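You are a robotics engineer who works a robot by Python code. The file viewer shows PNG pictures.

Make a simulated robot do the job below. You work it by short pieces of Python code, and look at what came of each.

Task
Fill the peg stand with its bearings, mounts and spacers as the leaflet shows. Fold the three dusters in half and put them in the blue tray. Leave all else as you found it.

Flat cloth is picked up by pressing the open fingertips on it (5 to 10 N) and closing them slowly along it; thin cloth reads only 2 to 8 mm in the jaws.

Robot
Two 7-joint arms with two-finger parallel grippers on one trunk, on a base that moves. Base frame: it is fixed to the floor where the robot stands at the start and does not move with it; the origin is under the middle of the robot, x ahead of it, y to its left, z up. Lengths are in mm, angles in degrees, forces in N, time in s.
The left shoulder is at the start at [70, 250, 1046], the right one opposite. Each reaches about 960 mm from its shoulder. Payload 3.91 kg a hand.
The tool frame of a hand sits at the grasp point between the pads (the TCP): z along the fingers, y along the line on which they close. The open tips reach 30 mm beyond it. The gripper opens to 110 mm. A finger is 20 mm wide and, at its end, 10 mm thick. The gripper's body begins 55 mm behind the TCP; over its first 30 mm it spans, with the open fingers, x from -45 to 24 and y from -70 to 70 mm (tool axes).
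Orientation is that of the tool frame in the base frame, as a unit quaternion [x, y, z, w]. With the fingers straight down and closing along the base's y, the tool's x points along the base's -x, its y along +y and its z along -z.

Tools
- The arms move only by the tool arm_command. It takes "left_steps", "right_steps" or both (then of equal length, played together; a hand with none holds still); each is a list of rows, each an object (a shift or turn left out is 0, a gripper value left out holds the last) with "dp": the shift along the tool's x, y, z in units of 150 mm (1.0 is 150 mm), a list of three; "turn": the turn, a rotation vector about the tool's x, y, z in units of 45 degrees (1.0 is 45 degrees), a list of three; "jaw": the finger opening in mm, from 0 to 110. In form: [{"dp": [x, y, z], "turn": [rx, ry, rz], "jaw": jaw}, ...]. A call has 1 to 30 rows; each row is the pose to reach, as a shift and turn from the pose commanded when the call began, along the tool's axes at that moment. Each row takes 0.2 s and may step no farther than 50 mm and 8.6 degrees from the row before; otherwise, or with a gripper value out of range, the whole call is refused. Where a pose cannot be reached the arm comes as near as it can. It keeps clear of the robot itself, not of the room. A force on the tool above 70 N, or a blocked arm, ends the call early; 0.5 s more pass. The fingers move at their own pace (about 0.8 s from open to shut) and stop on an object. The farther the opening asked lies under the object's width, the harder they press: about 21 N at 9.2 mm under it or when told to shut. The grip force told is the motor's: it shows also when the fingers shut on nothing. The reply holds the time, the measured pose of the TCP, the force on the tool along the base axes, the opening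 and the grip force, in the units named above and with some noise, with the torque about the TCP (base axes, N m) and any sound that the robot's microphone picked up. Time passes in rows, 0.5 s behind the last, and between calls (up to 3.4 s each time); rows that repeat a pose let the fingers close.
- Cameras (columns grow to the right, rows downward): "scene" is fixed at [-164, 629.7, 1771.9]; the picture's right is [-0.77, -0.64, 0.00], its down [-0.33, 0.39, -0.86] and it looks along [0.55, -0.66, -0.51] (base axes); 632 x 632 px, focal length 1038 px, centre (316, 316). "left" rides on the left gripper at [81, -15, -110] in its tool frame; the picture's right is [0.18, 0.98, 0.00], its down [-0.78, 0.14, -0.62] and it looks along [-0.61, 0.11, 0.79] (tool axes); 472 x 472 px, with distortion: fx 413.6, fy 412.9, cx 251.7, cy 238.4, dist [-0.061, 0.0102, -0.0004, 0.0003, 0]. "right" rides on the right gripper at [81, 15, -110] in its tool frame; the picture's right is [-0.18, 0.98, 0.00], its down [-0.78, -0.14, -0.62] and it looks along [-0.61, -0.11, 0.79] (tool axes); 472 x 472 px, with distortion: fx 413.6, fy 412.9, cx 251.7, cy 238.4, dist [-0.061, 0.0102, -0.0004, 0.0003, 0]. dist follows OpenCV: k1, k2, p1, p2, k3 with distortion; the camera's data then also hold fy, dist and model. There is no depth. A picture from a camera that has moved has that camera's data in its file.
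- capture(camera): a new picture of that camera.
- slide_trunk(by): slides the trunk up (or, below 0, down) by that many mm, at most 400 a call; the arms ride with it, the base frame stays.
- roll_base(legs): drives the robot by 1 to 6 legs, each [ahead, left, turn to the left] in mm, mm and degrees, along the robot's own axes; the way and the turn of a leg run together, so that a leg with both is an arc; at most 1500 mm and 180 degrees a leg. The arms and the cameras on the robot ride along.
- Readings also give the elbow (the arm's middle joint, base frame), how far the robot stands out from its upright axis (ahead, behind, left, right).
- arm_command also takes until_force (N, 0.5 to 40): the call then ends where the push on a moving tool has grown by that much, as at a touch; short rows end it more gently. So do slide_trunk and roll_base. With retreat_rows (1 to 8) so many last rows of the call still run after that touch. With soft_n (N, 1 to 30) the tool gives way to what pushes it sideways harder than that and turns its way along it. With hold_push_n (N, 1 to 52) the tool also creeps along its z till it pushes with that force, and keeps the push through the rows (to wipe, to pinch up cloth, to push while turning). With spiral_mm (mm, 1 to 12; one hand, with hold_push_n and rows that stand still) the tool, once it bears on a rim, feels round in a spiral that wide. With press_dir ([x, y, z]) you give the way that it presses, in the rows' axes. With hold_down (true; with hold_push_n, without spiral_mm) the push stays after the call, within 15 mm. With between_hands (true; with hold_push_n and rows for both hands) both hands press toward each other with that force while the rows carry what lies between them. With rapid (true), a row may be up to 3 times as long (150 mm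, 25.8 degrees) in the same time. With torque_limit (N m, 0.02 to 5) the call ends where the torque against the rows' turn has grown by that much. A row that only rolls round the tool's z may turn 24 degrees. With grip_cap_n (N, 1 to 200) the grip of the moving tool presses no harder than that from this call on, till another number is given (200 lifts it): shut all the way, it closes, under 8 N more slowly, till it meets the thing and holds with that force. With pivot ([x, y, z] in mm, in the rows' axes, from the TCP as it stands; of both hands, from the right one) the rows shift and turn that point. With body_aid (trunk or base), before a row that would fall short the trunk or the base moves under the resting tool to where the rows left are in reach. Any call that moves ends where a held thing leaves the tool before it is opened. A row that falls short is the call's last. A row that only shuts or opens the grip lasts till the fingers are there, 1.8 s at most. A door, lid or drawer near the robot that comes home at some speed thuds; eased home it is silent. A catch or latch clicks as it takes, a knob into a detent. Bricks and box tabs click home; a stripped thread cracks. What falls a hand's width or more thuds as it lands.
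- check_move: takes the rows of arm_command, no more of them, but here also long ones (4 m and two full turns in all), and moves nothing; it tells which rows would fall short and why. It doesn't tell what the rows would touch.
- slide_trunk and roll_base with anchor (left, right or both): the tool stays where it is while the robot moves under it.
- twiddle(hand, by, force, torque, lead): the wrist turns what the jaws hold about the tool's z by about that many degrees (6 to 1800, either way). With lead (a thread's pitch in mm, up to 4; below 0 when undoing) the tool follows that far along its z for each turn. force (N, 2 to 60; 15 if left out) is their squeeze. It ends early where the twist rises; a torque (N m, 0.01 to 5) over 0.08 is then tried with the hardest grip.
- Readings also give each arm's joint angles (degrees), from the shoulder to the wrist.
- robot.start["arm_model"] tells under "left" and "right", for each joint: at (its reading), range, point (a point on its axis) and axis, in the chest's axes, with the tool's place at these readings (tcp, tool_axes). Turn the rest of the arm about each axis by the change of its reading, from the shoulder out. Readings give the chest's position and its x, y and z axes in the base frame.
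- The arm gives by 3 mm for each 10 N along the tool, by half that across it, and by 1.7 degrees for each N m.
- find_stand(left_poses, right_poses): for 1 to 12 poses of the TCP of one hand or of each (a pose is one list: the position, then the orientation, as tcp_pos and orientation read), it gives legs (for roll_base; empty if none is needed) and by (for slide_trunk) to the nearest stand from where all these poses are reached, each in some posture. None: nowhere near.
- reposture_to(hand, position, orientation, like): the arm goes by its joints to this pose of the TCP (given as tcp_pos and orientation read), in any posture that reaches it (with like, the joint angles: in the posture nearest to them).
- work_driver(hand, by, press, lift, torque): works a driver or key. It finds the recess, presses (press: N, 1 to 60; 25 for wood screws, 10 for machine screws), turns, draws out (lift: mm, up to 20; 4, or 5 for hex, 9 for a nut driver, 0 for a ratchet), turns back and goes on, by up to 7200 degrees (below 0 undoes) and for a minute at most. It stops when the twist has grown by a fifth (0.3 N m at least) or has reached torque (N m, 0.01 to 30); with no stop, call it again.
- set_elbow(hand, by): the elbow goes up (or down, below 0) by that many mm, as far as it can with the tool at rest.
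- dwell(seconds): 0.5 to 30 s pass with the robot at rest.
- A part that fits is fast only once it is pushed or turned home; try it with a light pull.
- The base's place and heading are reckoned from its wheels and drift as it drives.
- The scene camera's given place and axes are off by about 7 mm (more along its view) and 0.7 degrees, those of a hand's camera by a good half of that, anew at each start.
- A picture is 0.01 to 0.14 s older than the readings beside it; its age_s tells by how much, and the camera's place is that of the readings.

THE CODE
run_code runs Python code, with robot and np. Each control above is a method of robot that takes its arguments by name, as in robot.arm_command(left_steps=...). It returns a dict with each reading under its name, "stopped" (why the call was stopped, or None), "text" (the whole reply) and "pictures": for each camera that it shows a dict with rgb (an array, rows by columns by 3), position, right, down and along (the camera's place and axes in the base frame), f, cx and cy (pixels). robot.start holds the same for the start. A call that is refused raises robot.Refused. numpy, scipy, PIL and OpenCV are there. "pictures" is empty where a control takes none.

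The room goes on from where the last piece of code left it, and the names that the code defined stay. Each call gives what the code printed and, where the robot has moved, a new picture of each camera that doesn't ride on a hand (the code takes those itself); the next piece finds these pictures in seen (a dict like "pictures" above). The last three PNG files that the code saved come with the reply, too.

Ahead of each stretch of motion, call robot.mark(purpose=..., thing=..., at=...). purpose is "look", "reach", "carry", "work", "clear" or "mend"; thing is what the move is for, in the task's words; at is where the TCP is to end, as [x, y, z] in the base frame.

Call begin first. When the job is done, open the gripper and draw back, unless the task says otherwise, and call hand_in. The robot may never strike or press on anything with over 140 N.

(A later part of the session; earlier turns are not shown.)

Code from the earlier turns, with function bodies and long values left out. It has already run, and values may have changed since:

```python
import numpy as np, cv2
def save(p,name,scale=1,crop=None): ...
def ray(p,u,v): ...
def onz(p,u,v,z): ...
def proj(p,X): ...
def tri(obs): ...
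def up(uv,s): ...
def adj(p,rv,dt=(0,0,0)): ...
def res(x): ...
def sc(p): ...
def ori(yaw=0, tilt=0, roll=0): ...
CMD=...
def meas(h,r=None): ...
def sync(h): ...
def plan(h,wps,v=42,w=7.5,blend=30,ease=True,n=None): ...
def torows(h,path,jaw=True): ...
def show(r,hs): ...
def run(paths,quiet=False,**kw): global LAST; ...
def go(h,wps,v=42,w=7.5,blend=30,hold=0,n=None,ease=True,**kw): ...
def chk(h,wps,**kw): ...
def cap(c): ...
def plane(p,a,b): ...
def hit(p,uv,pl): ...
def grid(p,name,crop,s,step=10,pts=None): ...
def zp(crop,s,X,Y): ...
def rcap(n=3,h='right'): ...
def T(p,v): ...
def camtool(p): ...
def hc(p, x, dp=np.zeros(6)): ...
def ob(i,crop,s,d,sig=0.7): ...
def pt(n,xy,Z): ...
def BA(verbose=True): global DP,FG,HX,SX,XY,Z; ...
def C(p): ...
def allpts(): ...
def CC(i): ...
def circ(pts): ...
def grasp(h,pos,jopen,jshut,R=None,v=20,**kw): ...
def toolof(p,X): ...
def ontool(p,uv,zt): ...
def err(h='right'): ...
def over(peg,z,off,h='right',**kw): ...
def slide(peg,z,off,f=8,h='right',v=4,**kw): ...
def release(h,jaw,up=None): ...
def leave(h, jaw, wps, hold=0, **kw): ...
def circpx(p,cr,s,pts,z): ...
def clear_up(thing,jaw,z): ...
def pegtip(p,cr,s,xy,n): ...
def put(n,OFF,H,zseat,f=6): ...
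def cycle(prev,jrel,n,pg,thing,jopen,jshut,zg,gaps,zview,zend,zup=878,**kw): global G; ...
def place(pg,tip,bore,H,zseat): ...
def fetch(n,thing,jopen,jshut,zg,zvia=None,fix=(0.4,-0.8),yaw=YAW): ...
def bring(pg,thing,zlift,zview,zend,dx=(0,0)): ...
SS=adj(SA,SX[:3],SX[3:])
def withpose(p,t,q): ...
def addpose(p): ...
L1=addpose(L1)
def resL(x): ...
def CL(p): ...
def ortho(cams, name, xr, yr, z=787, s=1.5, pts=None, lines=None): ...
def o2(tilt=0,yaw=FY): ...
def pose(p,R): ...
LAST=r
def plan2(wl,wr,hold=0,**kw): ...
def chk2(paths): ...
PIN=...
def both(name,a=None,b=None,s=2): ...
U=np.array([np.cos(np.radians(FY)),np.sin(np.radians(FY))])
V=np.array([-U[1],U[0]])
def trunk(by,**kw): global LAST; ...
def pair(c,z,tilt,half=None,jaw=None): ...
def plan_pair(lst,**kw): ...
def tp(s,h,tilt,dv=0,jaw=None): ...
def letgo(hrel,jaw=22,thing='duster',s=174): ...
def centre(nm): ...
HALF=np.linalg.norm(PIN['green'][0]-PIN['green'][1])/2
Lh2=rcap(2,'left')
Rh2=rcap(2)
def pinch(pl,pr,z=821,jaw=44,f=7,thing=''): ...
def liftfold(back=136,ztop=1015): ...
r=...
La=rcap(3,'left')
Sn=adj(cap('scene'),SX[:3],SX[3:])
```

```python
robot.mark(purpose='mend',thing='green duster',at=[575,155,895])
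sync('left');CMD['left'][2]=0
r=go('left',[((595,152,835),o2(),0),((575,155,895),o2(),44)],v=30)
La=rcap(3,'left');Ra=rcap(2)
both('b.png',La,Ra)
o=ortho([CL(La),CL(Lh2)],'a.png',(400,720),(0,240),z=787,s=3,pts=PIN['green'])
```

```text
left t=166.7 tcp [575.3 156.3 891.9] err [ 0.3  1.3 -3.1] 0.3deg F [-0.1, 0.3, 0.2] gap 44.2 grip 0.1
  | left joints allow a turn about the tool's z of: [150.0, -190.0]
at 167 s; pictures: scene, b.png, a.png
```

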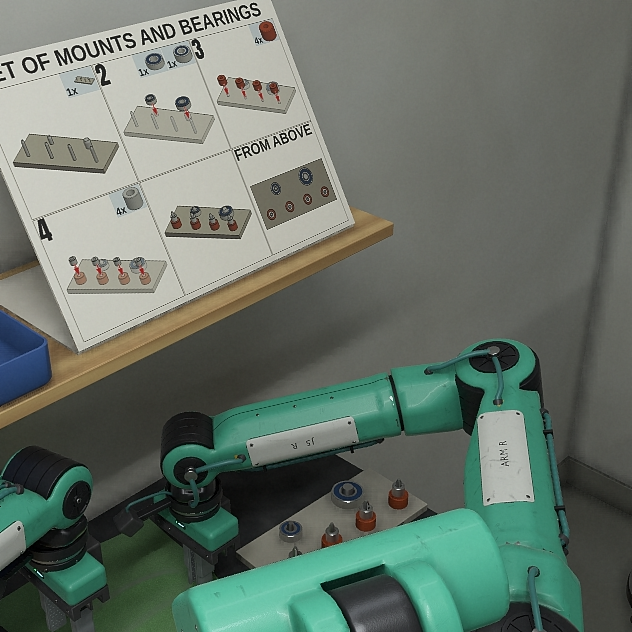

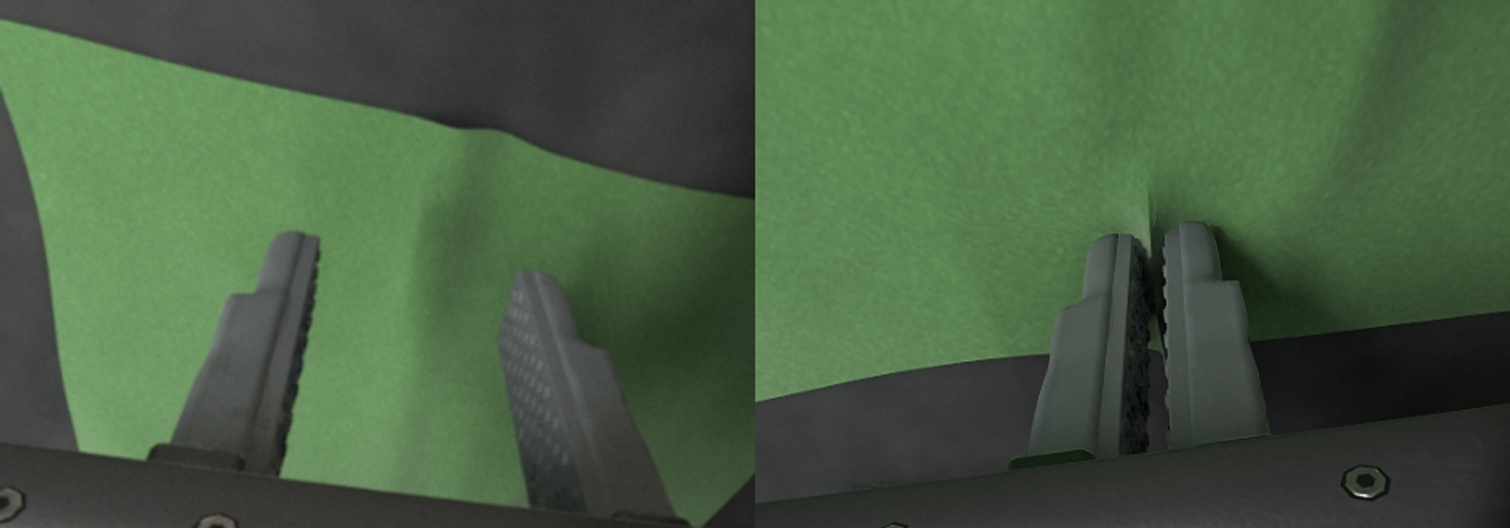

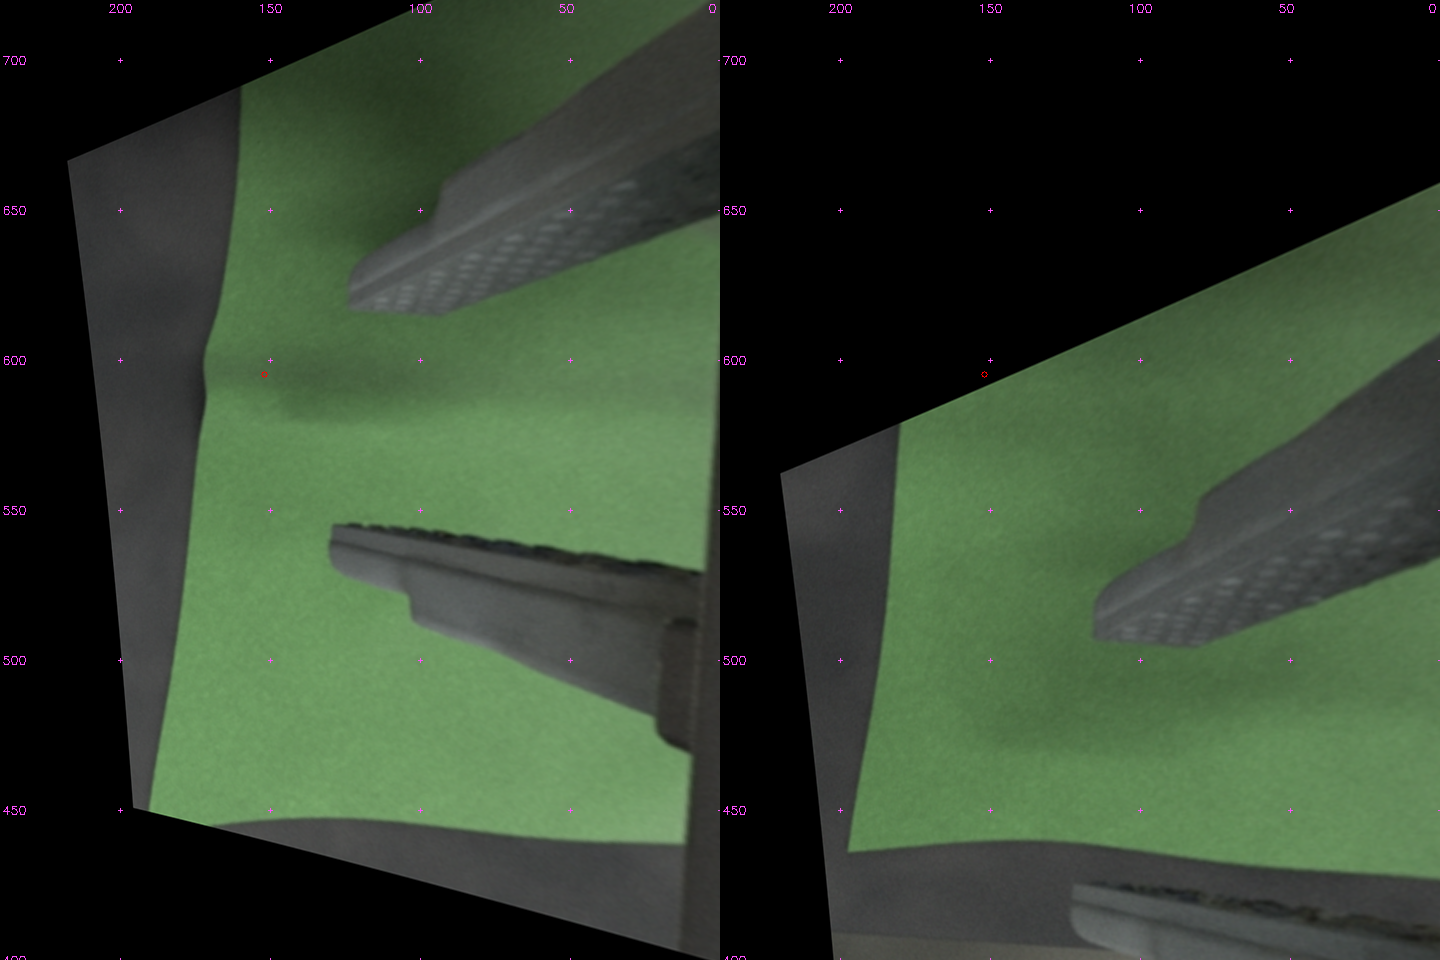

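```python
robot.mark(purpose='mend',thing='green duster',at=[601,147,814])
sync('left');CMD['left'][2]=44
r=go('left',[((600.5,147,850),o2(),44),((600.5,147,819.5),)],v=30,blend=20)
js=[44]*4+list(range(40,11,-4))+[0]
r=run({'left':[(CMD['left'][0],CMD['left'][1],j) for j in js]},hold_push_n=9)
La,Ra=both('a.png');print(r['right_tcp_pos'],r['right_finger_gap'],r['right_grasp_force'],r['right_wrist_force'])
```

```text
left t=167.8 tcp [600.7 146.7 819.1] err [ 0.2 -0.3 -0.4] 0.3deg F [0.2, 0.2, 0.3] gap 44.2 grip 0.1
  | left joints allow a turn about the tool's z of: [150.0, -190.0]
left t=177.0 tcp [601.4 146.6 813.9] err [ 0.9 -0.4 -5.6] 0.3deg F [3.1, -0.4, 10.3] gap 5.6 grip 4.8
  | left joints allow a turn about the tool's z of: [150.0, -190.0]
[580.2, -50.2, 816.1] 3.0 21.3 [-1.0, -0.2, 8.0]
at 177 s; pictures: scene, a.png
```

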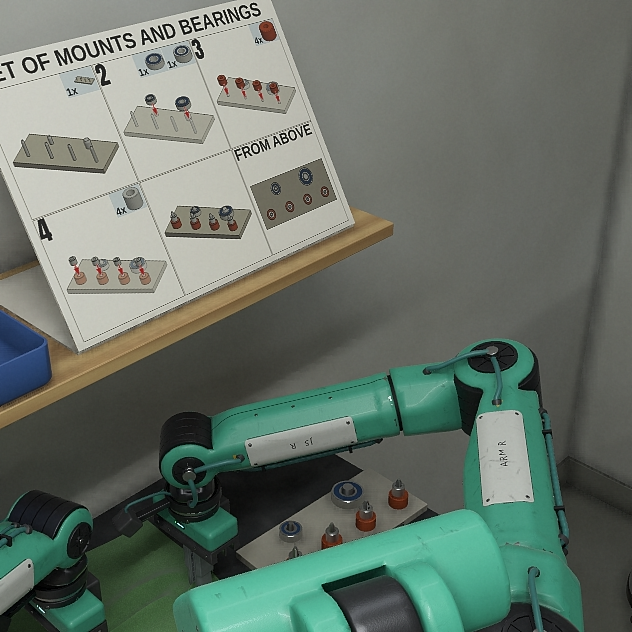

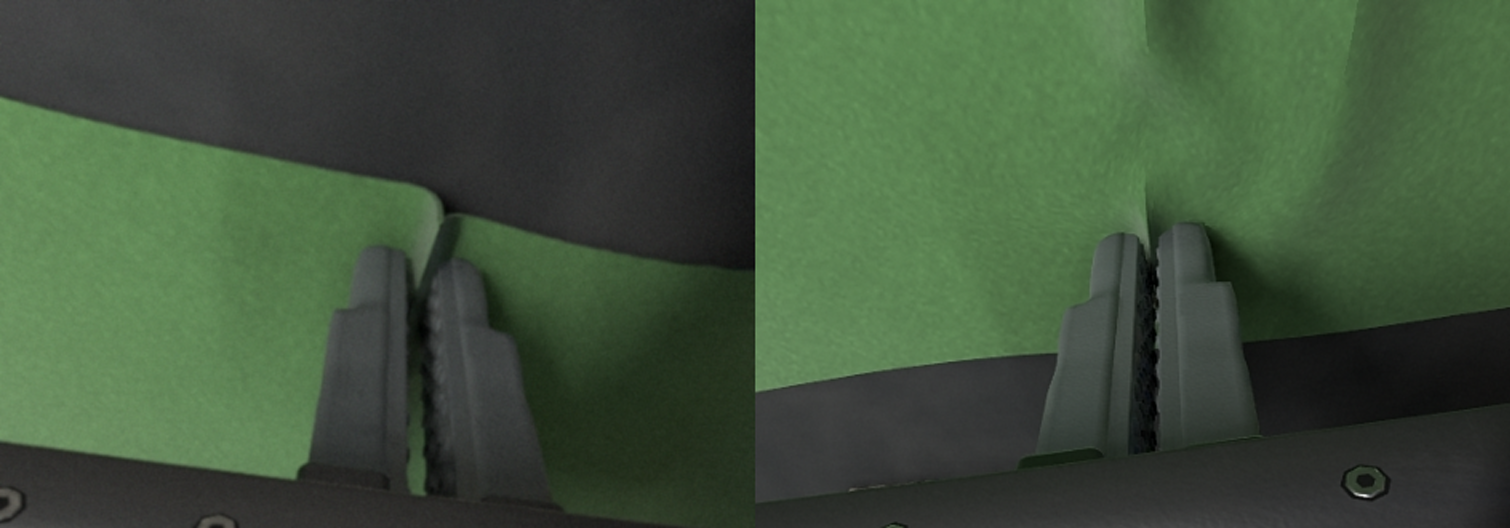

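```python
def liftfold(back=136,ztop=1015,half=102.2,dv=0):
    global HALF
    HALF=half
    for h in('left','right'): sync(h);CMD[h][2]=0
    a=CMD['left'][0][:2].copy();b=CMD['right'][0][:2].copy();c=(a+b)/2
    def w(p,s): return [((*(p-3*U),835),o2(),0),((*(c-106*U+s*half*V),912),),((*(c-back*U+s*half*V),968),),((*(c-back*U+s*half*V+dv*V),ztop),)]
    pa=plan2(w(a,1),w(b,-1),v=28,blend=25)
    return {h:[tuple(CMD[h])]+pa[h] for h in pa}
robot.mark(purpose='work',thing='green duster',at=[447,-44,1015])
r=run(liftfold(back=138));print(r['left_elbow'],r['right_elbow'])
La=rcap(1,'left');Ra=rcap(1);both('b.png',La,Ra)
```

```text
left t=179.8 tcp [ 460.3  159.7 1011.8] err [-0.4 -0.5 -3.2] 0.2deg F [-0.3, -3.5, -0.1] gap 2.6 grip 21.2
right t=179.8 tcp [ 445.   -44.2 1011.5] err [-0.7 -0.6 -3.5] 0.6deg F [0.3, 4.2, -0.6] gap 2.6 grip 20.3
  | left joints allow a turn about the tool's z of: [170.0, -200.0] / right joints allow a turn about the tool's z of: [200.0, -140.0]
[467.9, 531.9, 1172.1] [223.1, -329.9, 1122.9]
at 180 s; pictures: scene, b.png
```

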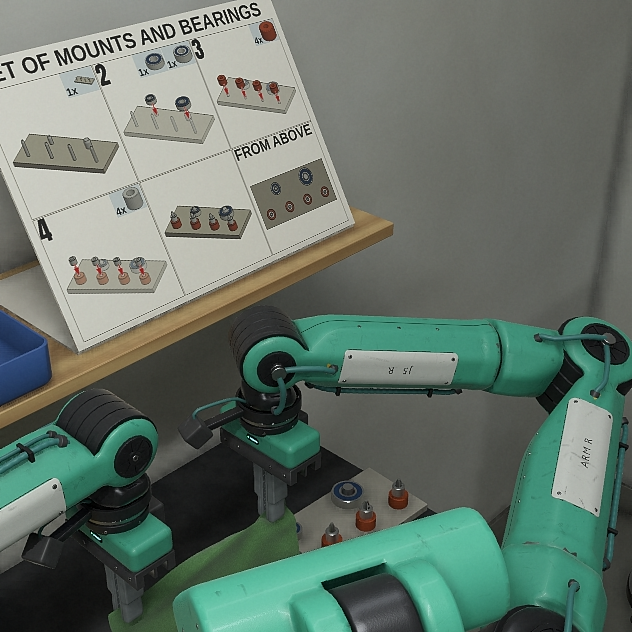

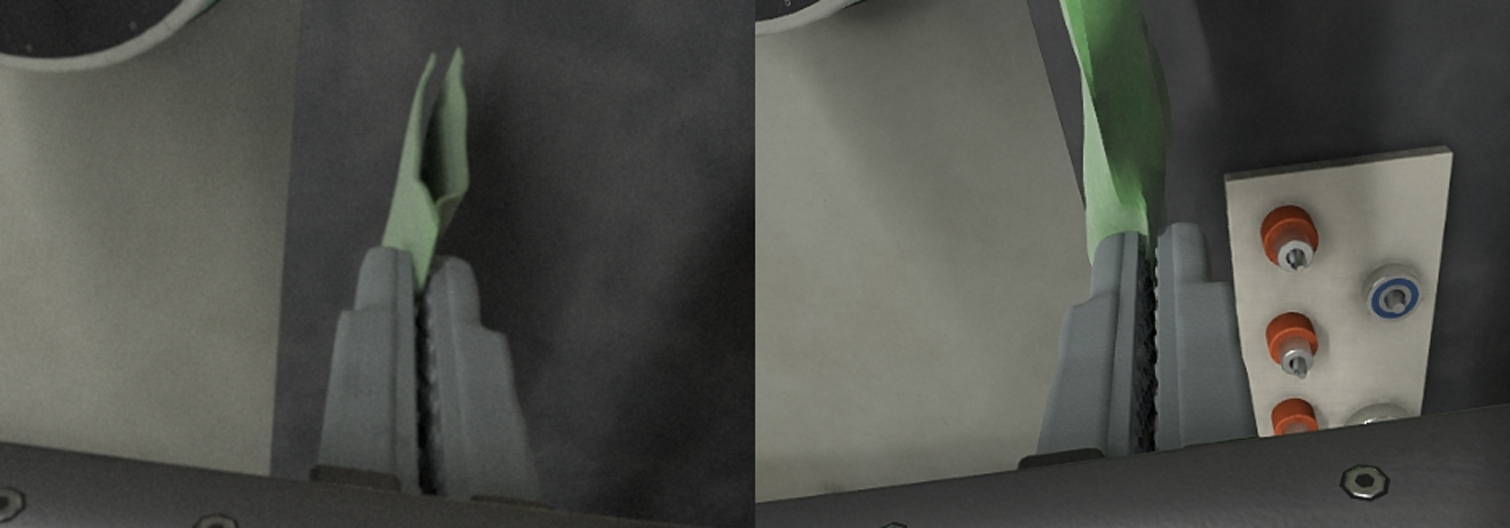

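```python
robot.mark(purpose='carry',thing='green duster',at=[733,181,1262])
r=trunk(400)
HALF=100.3
for h in('left','right'): sync(h);CMD[h][2]=0
pa=plan_pair([tp(-75,169,4,-12),tp(-35,168,7)],v=30,blend=40);chk2(pa)
r=run(pa)
La=rcap(1,'left');Ra=rcap(1);both('a.png',La,Ra)
o=ortho([CL(La),C(Ra)],'b.png',(480,800),(50,520),z=1235,s=1.5)
```

```text
left t=185.7 tcp [ 460.3  159.5 1410.9] err [-0.4 -0.7 -4.1] 0.4deg F [0.2, -3.9, -0.5] gap 2.6 grip 20.6
right t=185.7 tcp [ 445.6  -44.6 1410.8] err [-0.1 -1.  -4.2] 0.4deg F [0.1, 4.3, -0.3] gap 2.7 grip 21.0
  trunk [-880.0, 60.0] elbows [467.0, 531.9, 1575.1] [220.9, -330.9, 1523.0]
11 rows: every row is in reach
left t=189.2 tcp [ 546.3  396.6 1412.6] err [0.5 0.2 0.8] 0.1deg F [0.2, -0.1, 0.0] gap 2.6 grip 20.8
right t=189.2 tcp [ 530.4  196.2 1411.3] err [-0.7 -0.1 -0.5] 0.2deg F [-0.1, 0.5, -0.3] gap 2.6 grip 21.2
  | left joints allow a turn about the tool's z of: [150.0, -190.0] / right joints allow a turn about the tool's z of: [210.0, -160.0]
at 189 s; pictures: scene, a.png, b.png
```

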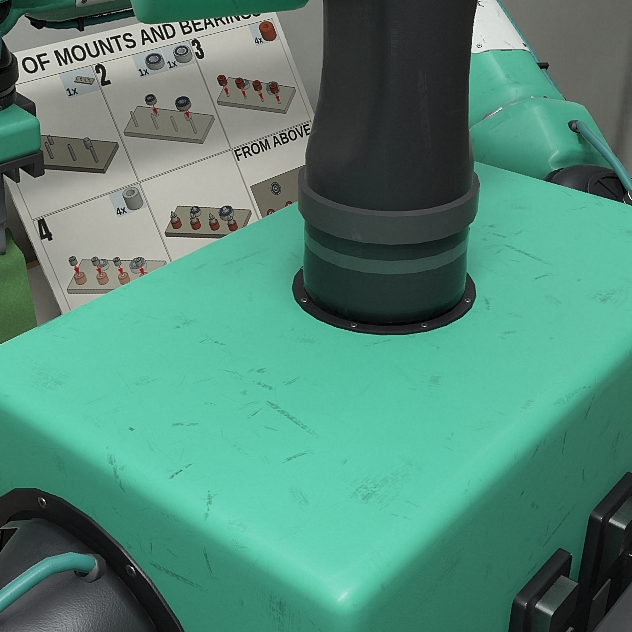

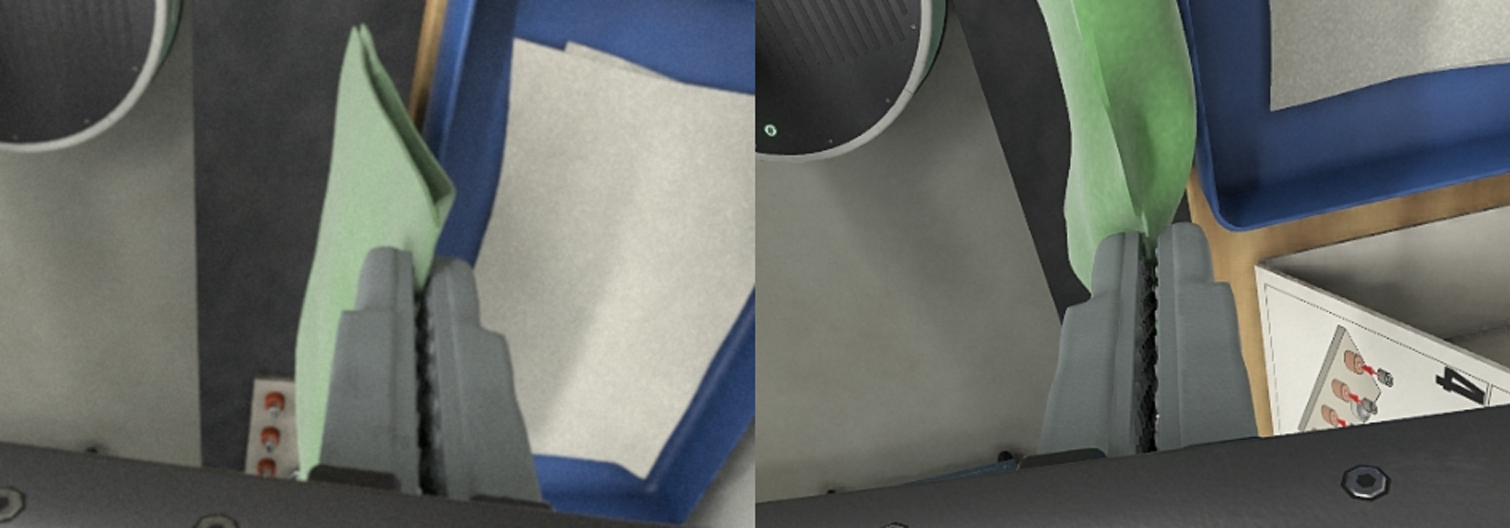

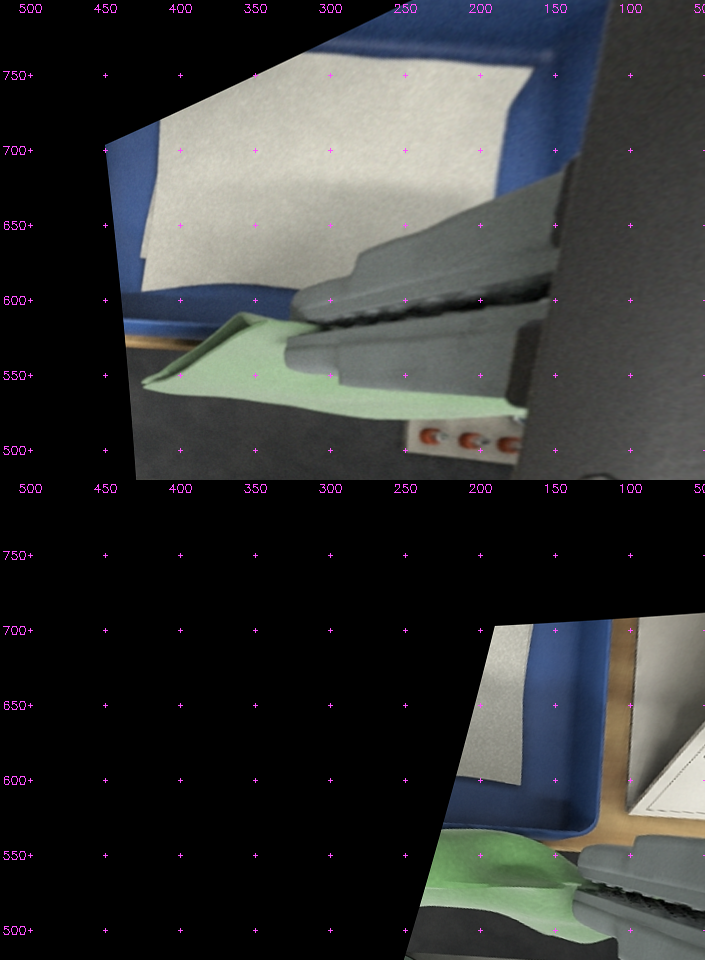

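```python
pa=plan_pair([tp(12,166,10),tp(32,138,13),tp(80,94,18),tp(135,50,22),tp(177,21,24)],v=20,blend=14);chk2(pa)
r=run(pa);print(r['left_elbow'],r['right_elbow'])
La=rcap(1,'left');Ra=rcap(1)
both('a.png',La,Ra)
o=ortho([CL(La),C(Ra)],'b.png',(560,840),(80,480),z=1220,s=2)
```

```text
15 rows: every row is in reach
left t=194.8 tcp [ 748.8  382.5 1262.8] err [0.1 1.  0.4] 0.3deg F [0.5, -1.0, 0.3] gap 2.6 grip 20.9
right t=194.8 tcp [ 733.2  181.3 1262.6] err [-0.8 -0.1  0.2] 0.3deg F [0.0, 1.3, -0.3] gap 2.6 grip 21.4
  | left joints allow a turn about the tool's z of: [140.0, -260.0] / right joints allow a turn about the tool's z of: [200.0, -150.0]
[457.9, 692.9, 1466.0] [451.0, -115.0, 1520.9]
at 195 s; pictures: scene, a.png, b.png
```

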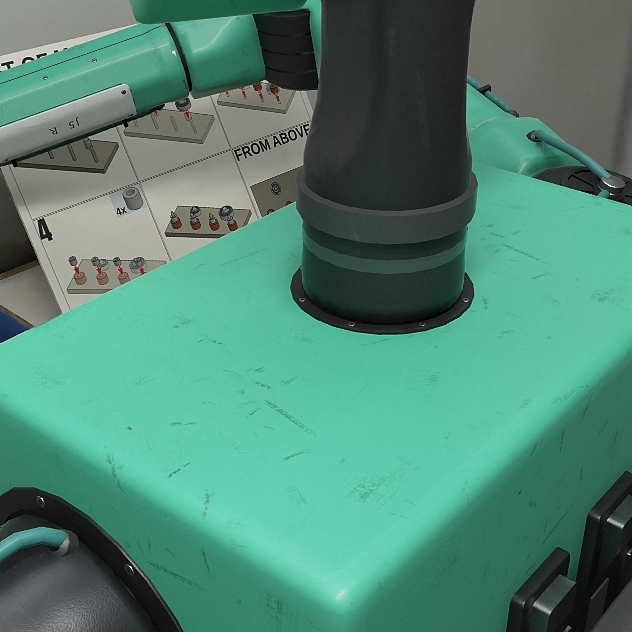

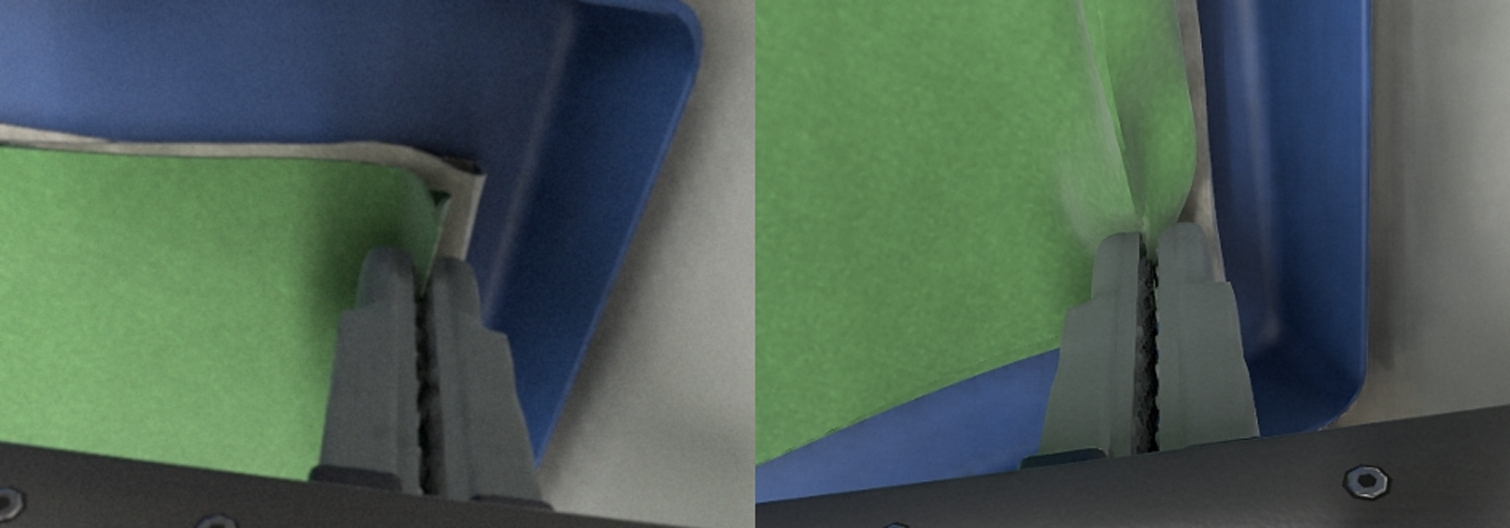

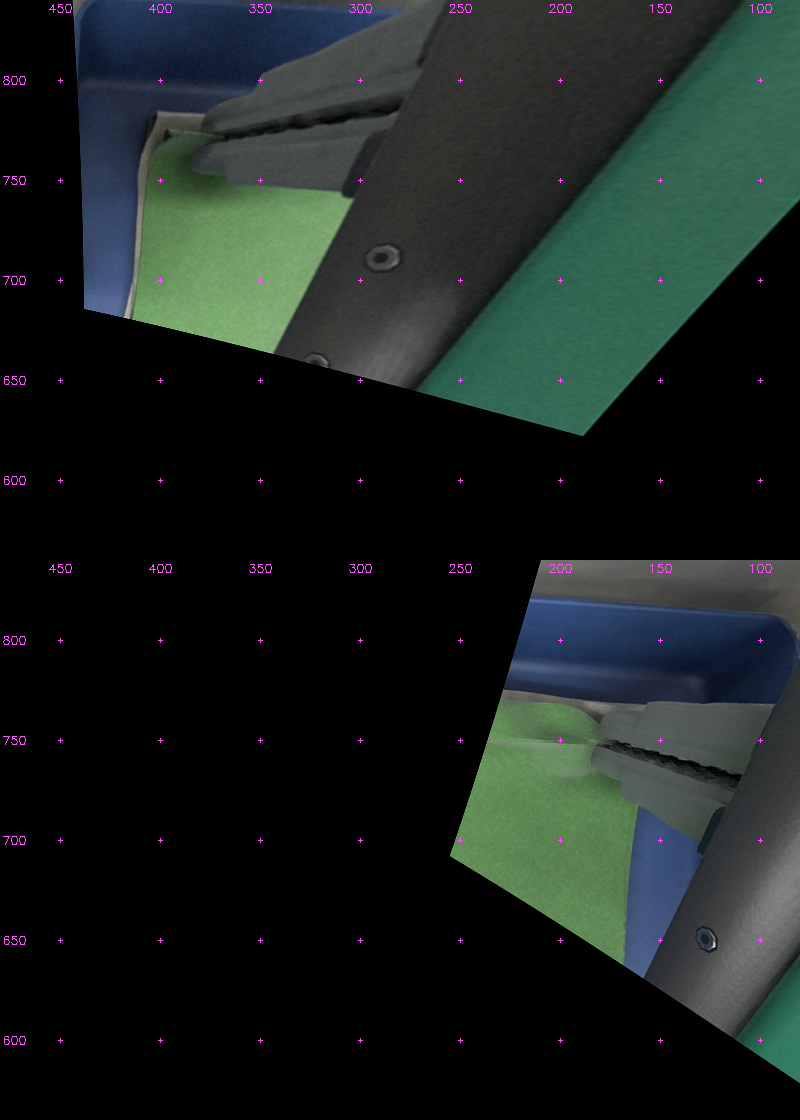

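```python
def letgo(hrel,jaw=22,thing='duster',s=177,dv=12,hend=175,send=85):
    robot.mark(purpose='clear',thing=thing,at=[653,197,1419])
    first={h:[(CMD[h][0],CMD[h][1],jaw)] for h in('left','right')}
    for h in first: CMD[h][2]=jaw
    pa=plan_pair([tp(s-2,hrel+45,23,0,jaw),tp(send,hend,3,dv,44)],v=30,blend=20)
    return run({h:first[h]+pa[h] for h in pa})
r=letgo(21,thing='green duster',dv=18)
La=rcap(3,'left');Ra=rcap(3)
both('a.png',La,Ra)
o=ortho([CL(La),C(Ra)],'b.png',(560,840),(80,480),z=1220,s=2)
```

```text
left t=197.8 tcp [ 668.8  406.2 1419.4] err [-0.1  0.8  0.4] 0.4deg F [0.4, 0.2, -0.1] gap 45.1 grip 0.1
right t=197.8 tcp [ 653.3  205.9 1419.2] err [-0.9  0.6  0.2] 0.4deg F [0.2, 0.3, -0.2] gap 44.6 grip 0.0
  | left joints allow a turn about the tool's z of: [130.0, -210.0] / right joints allow a turn about the tool's z of: [220.0, -140.0]
at 198 s; pictures: scene, a.png, b.png
```

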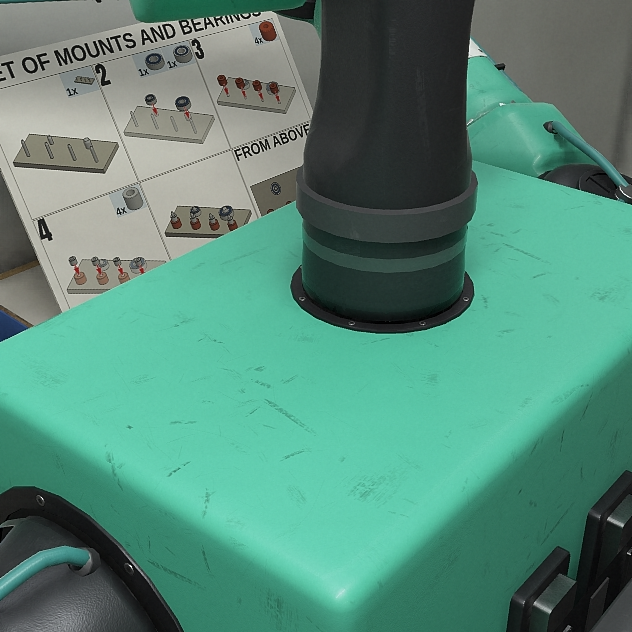

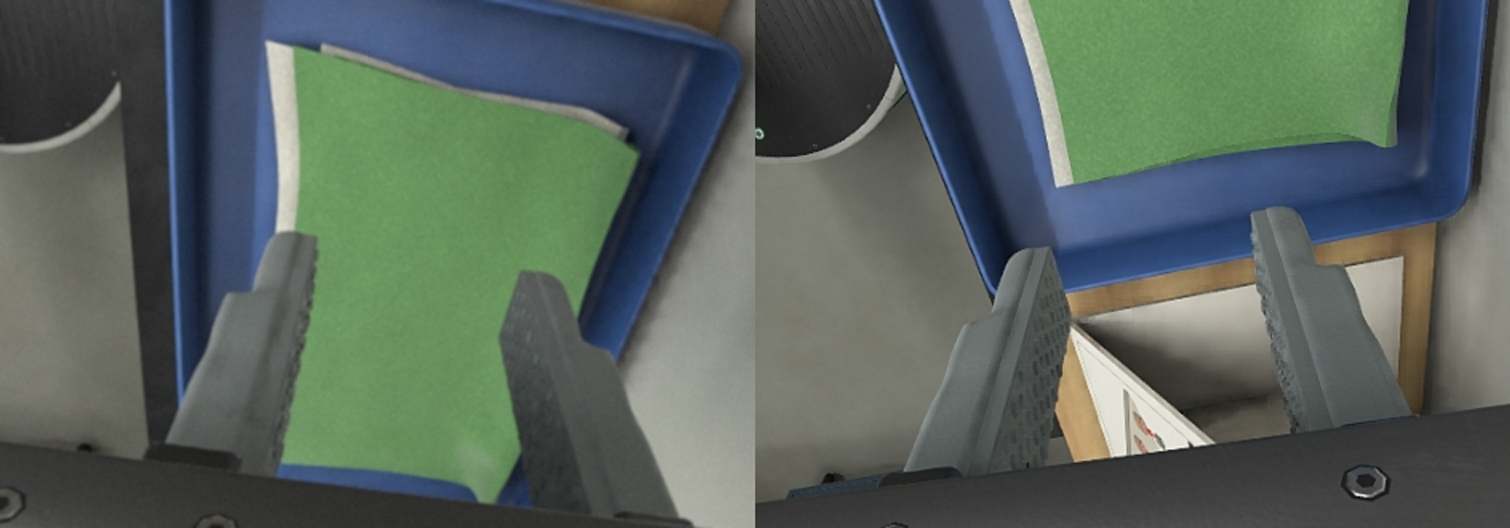

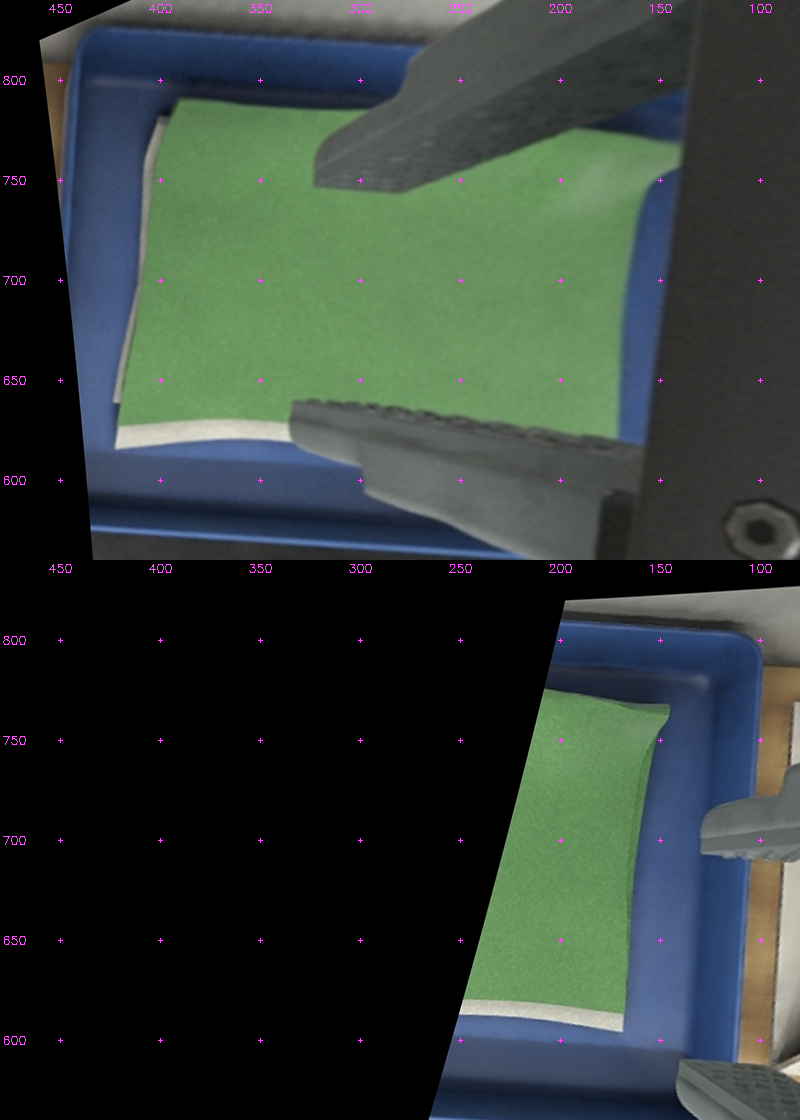

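```python
grid(La,'a.png',(150,10,420,120),6,10);grid(Ra,'c.png',(160,50,420,130),6,10)
PIN['yellow']=(np.array([631,684.]),np.array([615,481.]))
HALF=np.linalg.norm(PIN['yellow'][0]-PIN['yellow'][1])/2
robot.mark(purpose='reach',thing='yellow duster',at=[611,481,817])
for h in('left','right'): sync(h);CMD[h][2]=44
pa=plan_pair([((560,440),1365,0,None,44),(centre('yellow')-140*U,1315,0)],v=42,blend=50);r=chk2(pa)
```

```text
10 rows: every row is in reach
at 198 s; pictures: scene, a.png, c.png
```

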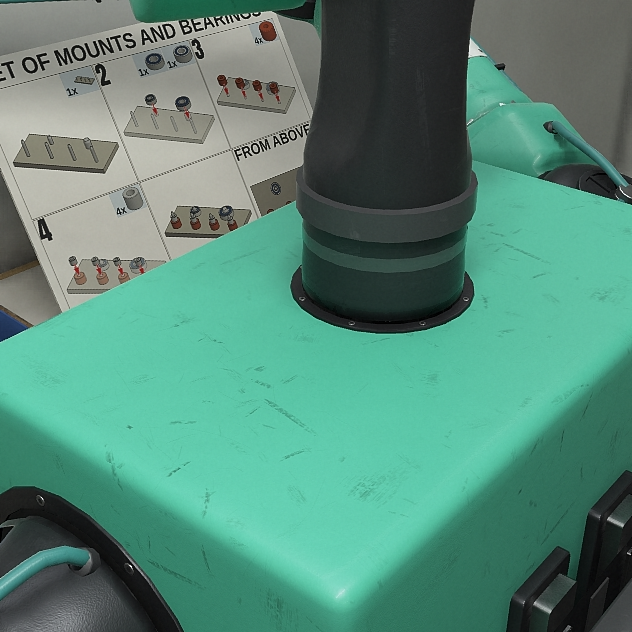

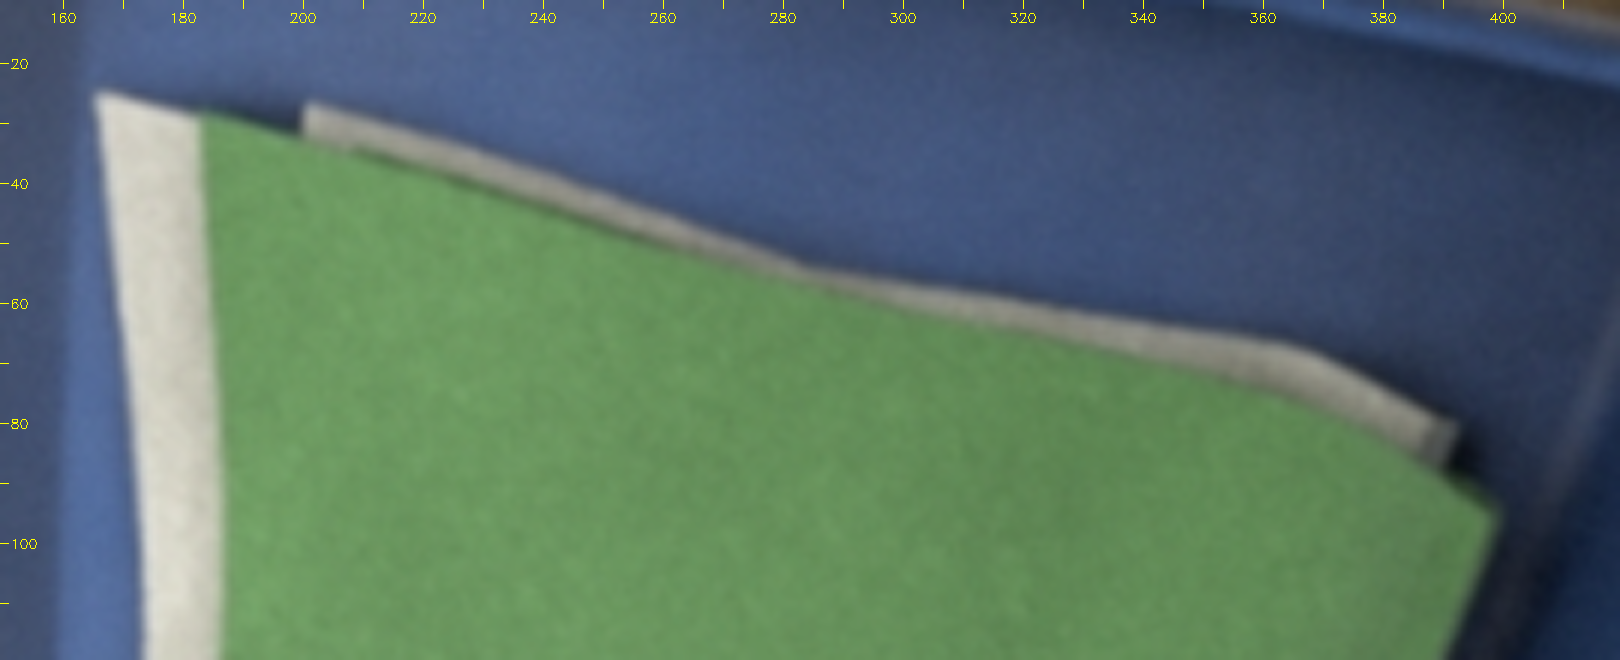

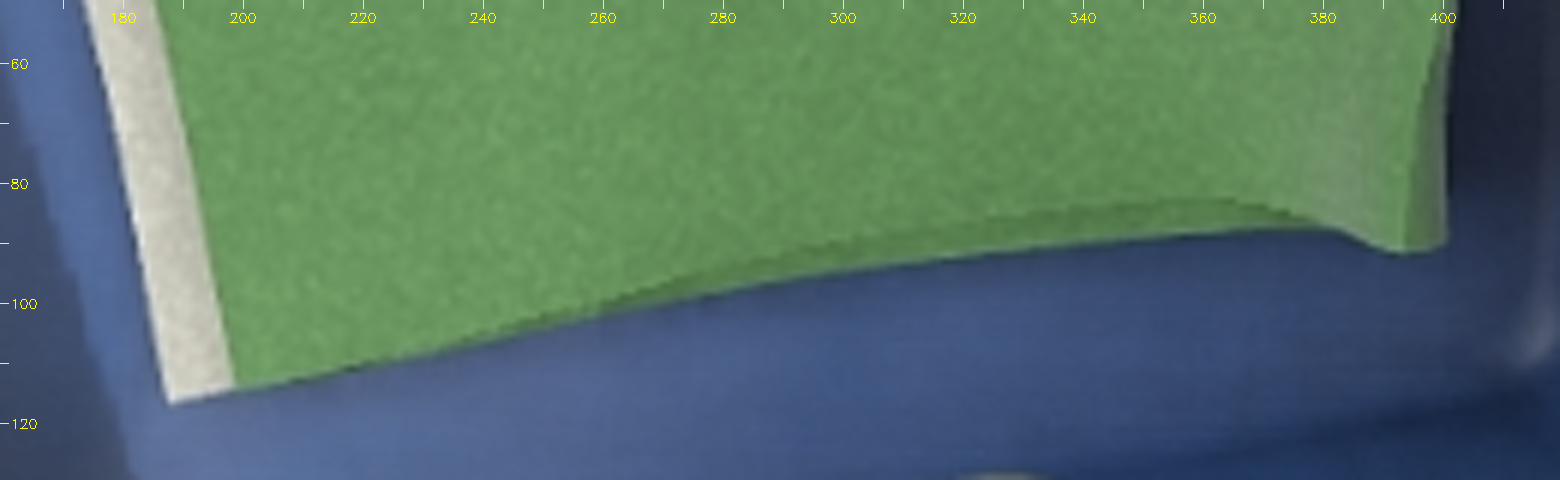

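```python
r=run(pa);print(r['left_elbow'],r['right_elbow'])
Lh=rcap(2,'left');Rh=rcap(2)
if not r['stopped'] and r['right_elbow'][0]<478:
    r=trunk(-400)
Lh2=rcap(2,'left');Rh2=rcap(2)
o=ortho([CL(Lh),CL(Lh2),C(Rh2)],'b.png',(420,830),(420,760),z=787,s=1.6,pts=PIN['yellow'])
```

```text
left t=200.9 tcp [ 489.3  695.1 1314.1] err [-1.5  0.8 -0.9] 0.4deg F [0.1, 0.0, 0.3] gap 45.1 grip 0.0
right t=200.9 tcp [ 474.7  492.3 1316.6] err [-1.2  1.1  1.6] 0.3deg F [0.1, 0.2, -0.2] gap 44.6 grip 0.1
  | left joints allow a turn about the tool's z of: [120.0, -220.0] / right joints allow a turn about the tool's z of: [180.0, -180.0]
[198.0, 924.0, 1461.0] [463.0, 121.0, 1560.9]
left t=206.2 tcp [489.4 694.9 914.8] err [-1.4  0.6 -0.2] 0.4deg F [0.2, 0.3, 0.5] gap 45.1 grip 0.1
right t=206.2 tcp [473.8 492.2 917.6] err [-2.1  1.   2.6] 0.3deg F [0.0, 0.2, -0.4] gap 44.6 grip 0.0
  trunk [-480.0, 460.0] elbows [197.9, 924.1, 1063.0] [462.0, 122.0, 1164.1]
at 206 s; pictures: scene, b.png
```

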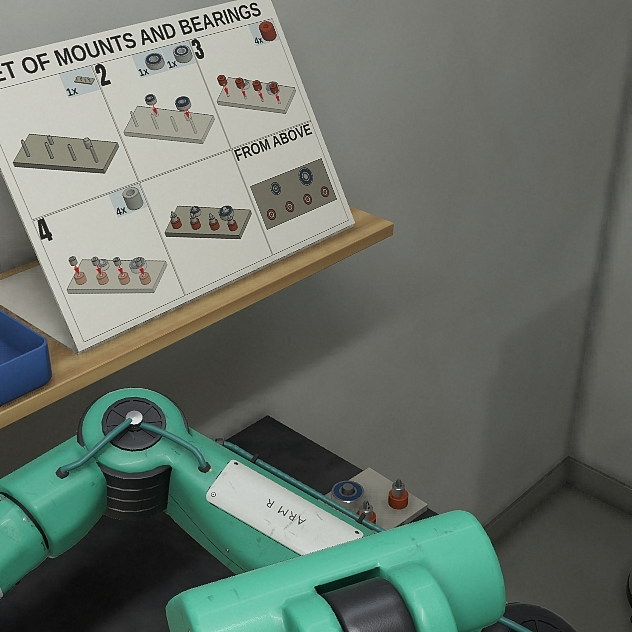

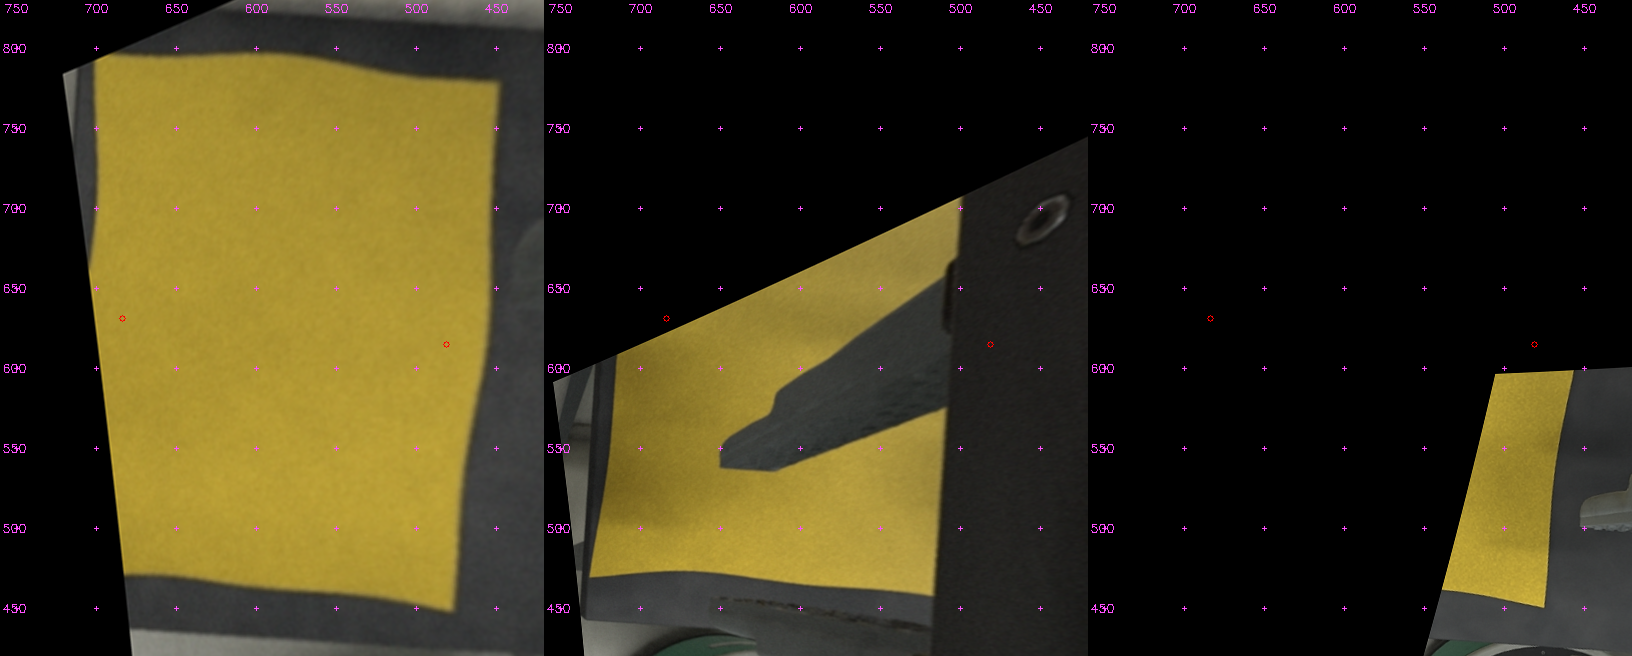

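```python
def pinch(pl,pr,z=821,jaw=44,f=9,thing=''):
    for h in('left','right'): sync(h);CMD[h][2]=jaw
    robot.mark(purpose='reach',thing=thing,at=[*pr,816])
    r=run(plan2([((*pl,852),o2(),jaw),((*pl,z-1.5),)],[((*pr,852),o2(),jaw),((*pr,z),)],v=32,blend=22))
    print(r['left_elbow'],r['right_elbow'])
    if r['stopped']: return r
    robot.mark(purpose='work',thing=thing,at=[*pr,816])
    js=[jaw]*4+list(range(jaw-4,11,-4))+[0]
    r=run({h:[(CMD[h][0],CMD[h][1],j) for j in js] for h in('left','right')},hold_push_n=f)
    return r
PIN['yellow']=(np.array([623.5,686.5]),np.array([608,481.5]))
r=pinch(*PIN['yellow'],thing='yellow duster')
La,Ra=both('a.png')
if not r['stopped'] and all(2<r[h+'_finger_gap']<9 for h in('left','right')):
    robot.mark(purpose='work',thing='yellow duster',at=[472,491,1015])
    half=np.linalg.norm(meas('left')[0][:2]-meas('right')[0][:2])/2
    r=run(liftfold(back=136,half=half));print(r['left_elbow'],r['right_elbow'])
    La=rcap(1,'left');Ra=rcap(1);both('b.png',La,Ra)
```

```text
left t=208.6 tcp [624.5 685.5 819. ] err [ 1.  -1.  -0.5] 0.2deg F [0.4, 0.4, 0.3] gap 45.1 grip 0.0
right t=208.6 tcp [609.6 481.  819.5] err [ 1.6 -0.5 -1.5] 0.1deg F [0.2, 0.3, -0.1] gap 44.6 grip 0.2
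  | left joints allow a turn about the tool's z of: [110.0, -230.0] / right joints allow a turn about the tool's z of: [190.0, -150.0]
[305.0, 876.2, 1042.1] [474.9, 139.0, 1083.1]
left t=217.8 tcp [625.  685.6 814.1] err [ 1.5 -0.9 -5.4] 0.3deg F [-0.6, -1.4, 9.3] gap 5.4 grip 3.9
right t=217.8 tcp [608.6 480.8 815.6] err [ 0.6 -0.7 -5.4] 0.2deg F [-1.6, 1.2, 7.7] gap 5.0 grip 1.8
  | left joints allow a turn about the tool's z of: [110.0, -230.0] / right joints allow a turn about the tool's z of: [190.0, -150.0]
left t=219.1 tcp [591.8 688.  853. ] err [ 103.1   -7.6 -162. ] 0.4deg F [0.1, 0.2, -0.2] gap 2.6 grip 21.0
right t=219.1 tcp [576.1 482.9 853.9] err [ 102.5   -7.8 -161.1] 0.1deg F [0.1, 0.2, -0.1] gap 0.0 grip 16.5
STOPPED stopped in row 4 (right hand): the held thing left the tool; the commanded pose is now the measured one
  | left joints allow a turn about the tool's z of: [110.0, -230.0] / right joints allow a turn about the tool's z of: [190.0, -160.0] / stopped in row 4 (right hand): the held thing left the tool; the commanded pose is now the measured one
[279.1, 891.0, 1048.9] [474.0, 127.9, 1108.0]
at 219 s; pictures: scene, a.png, b.png
```

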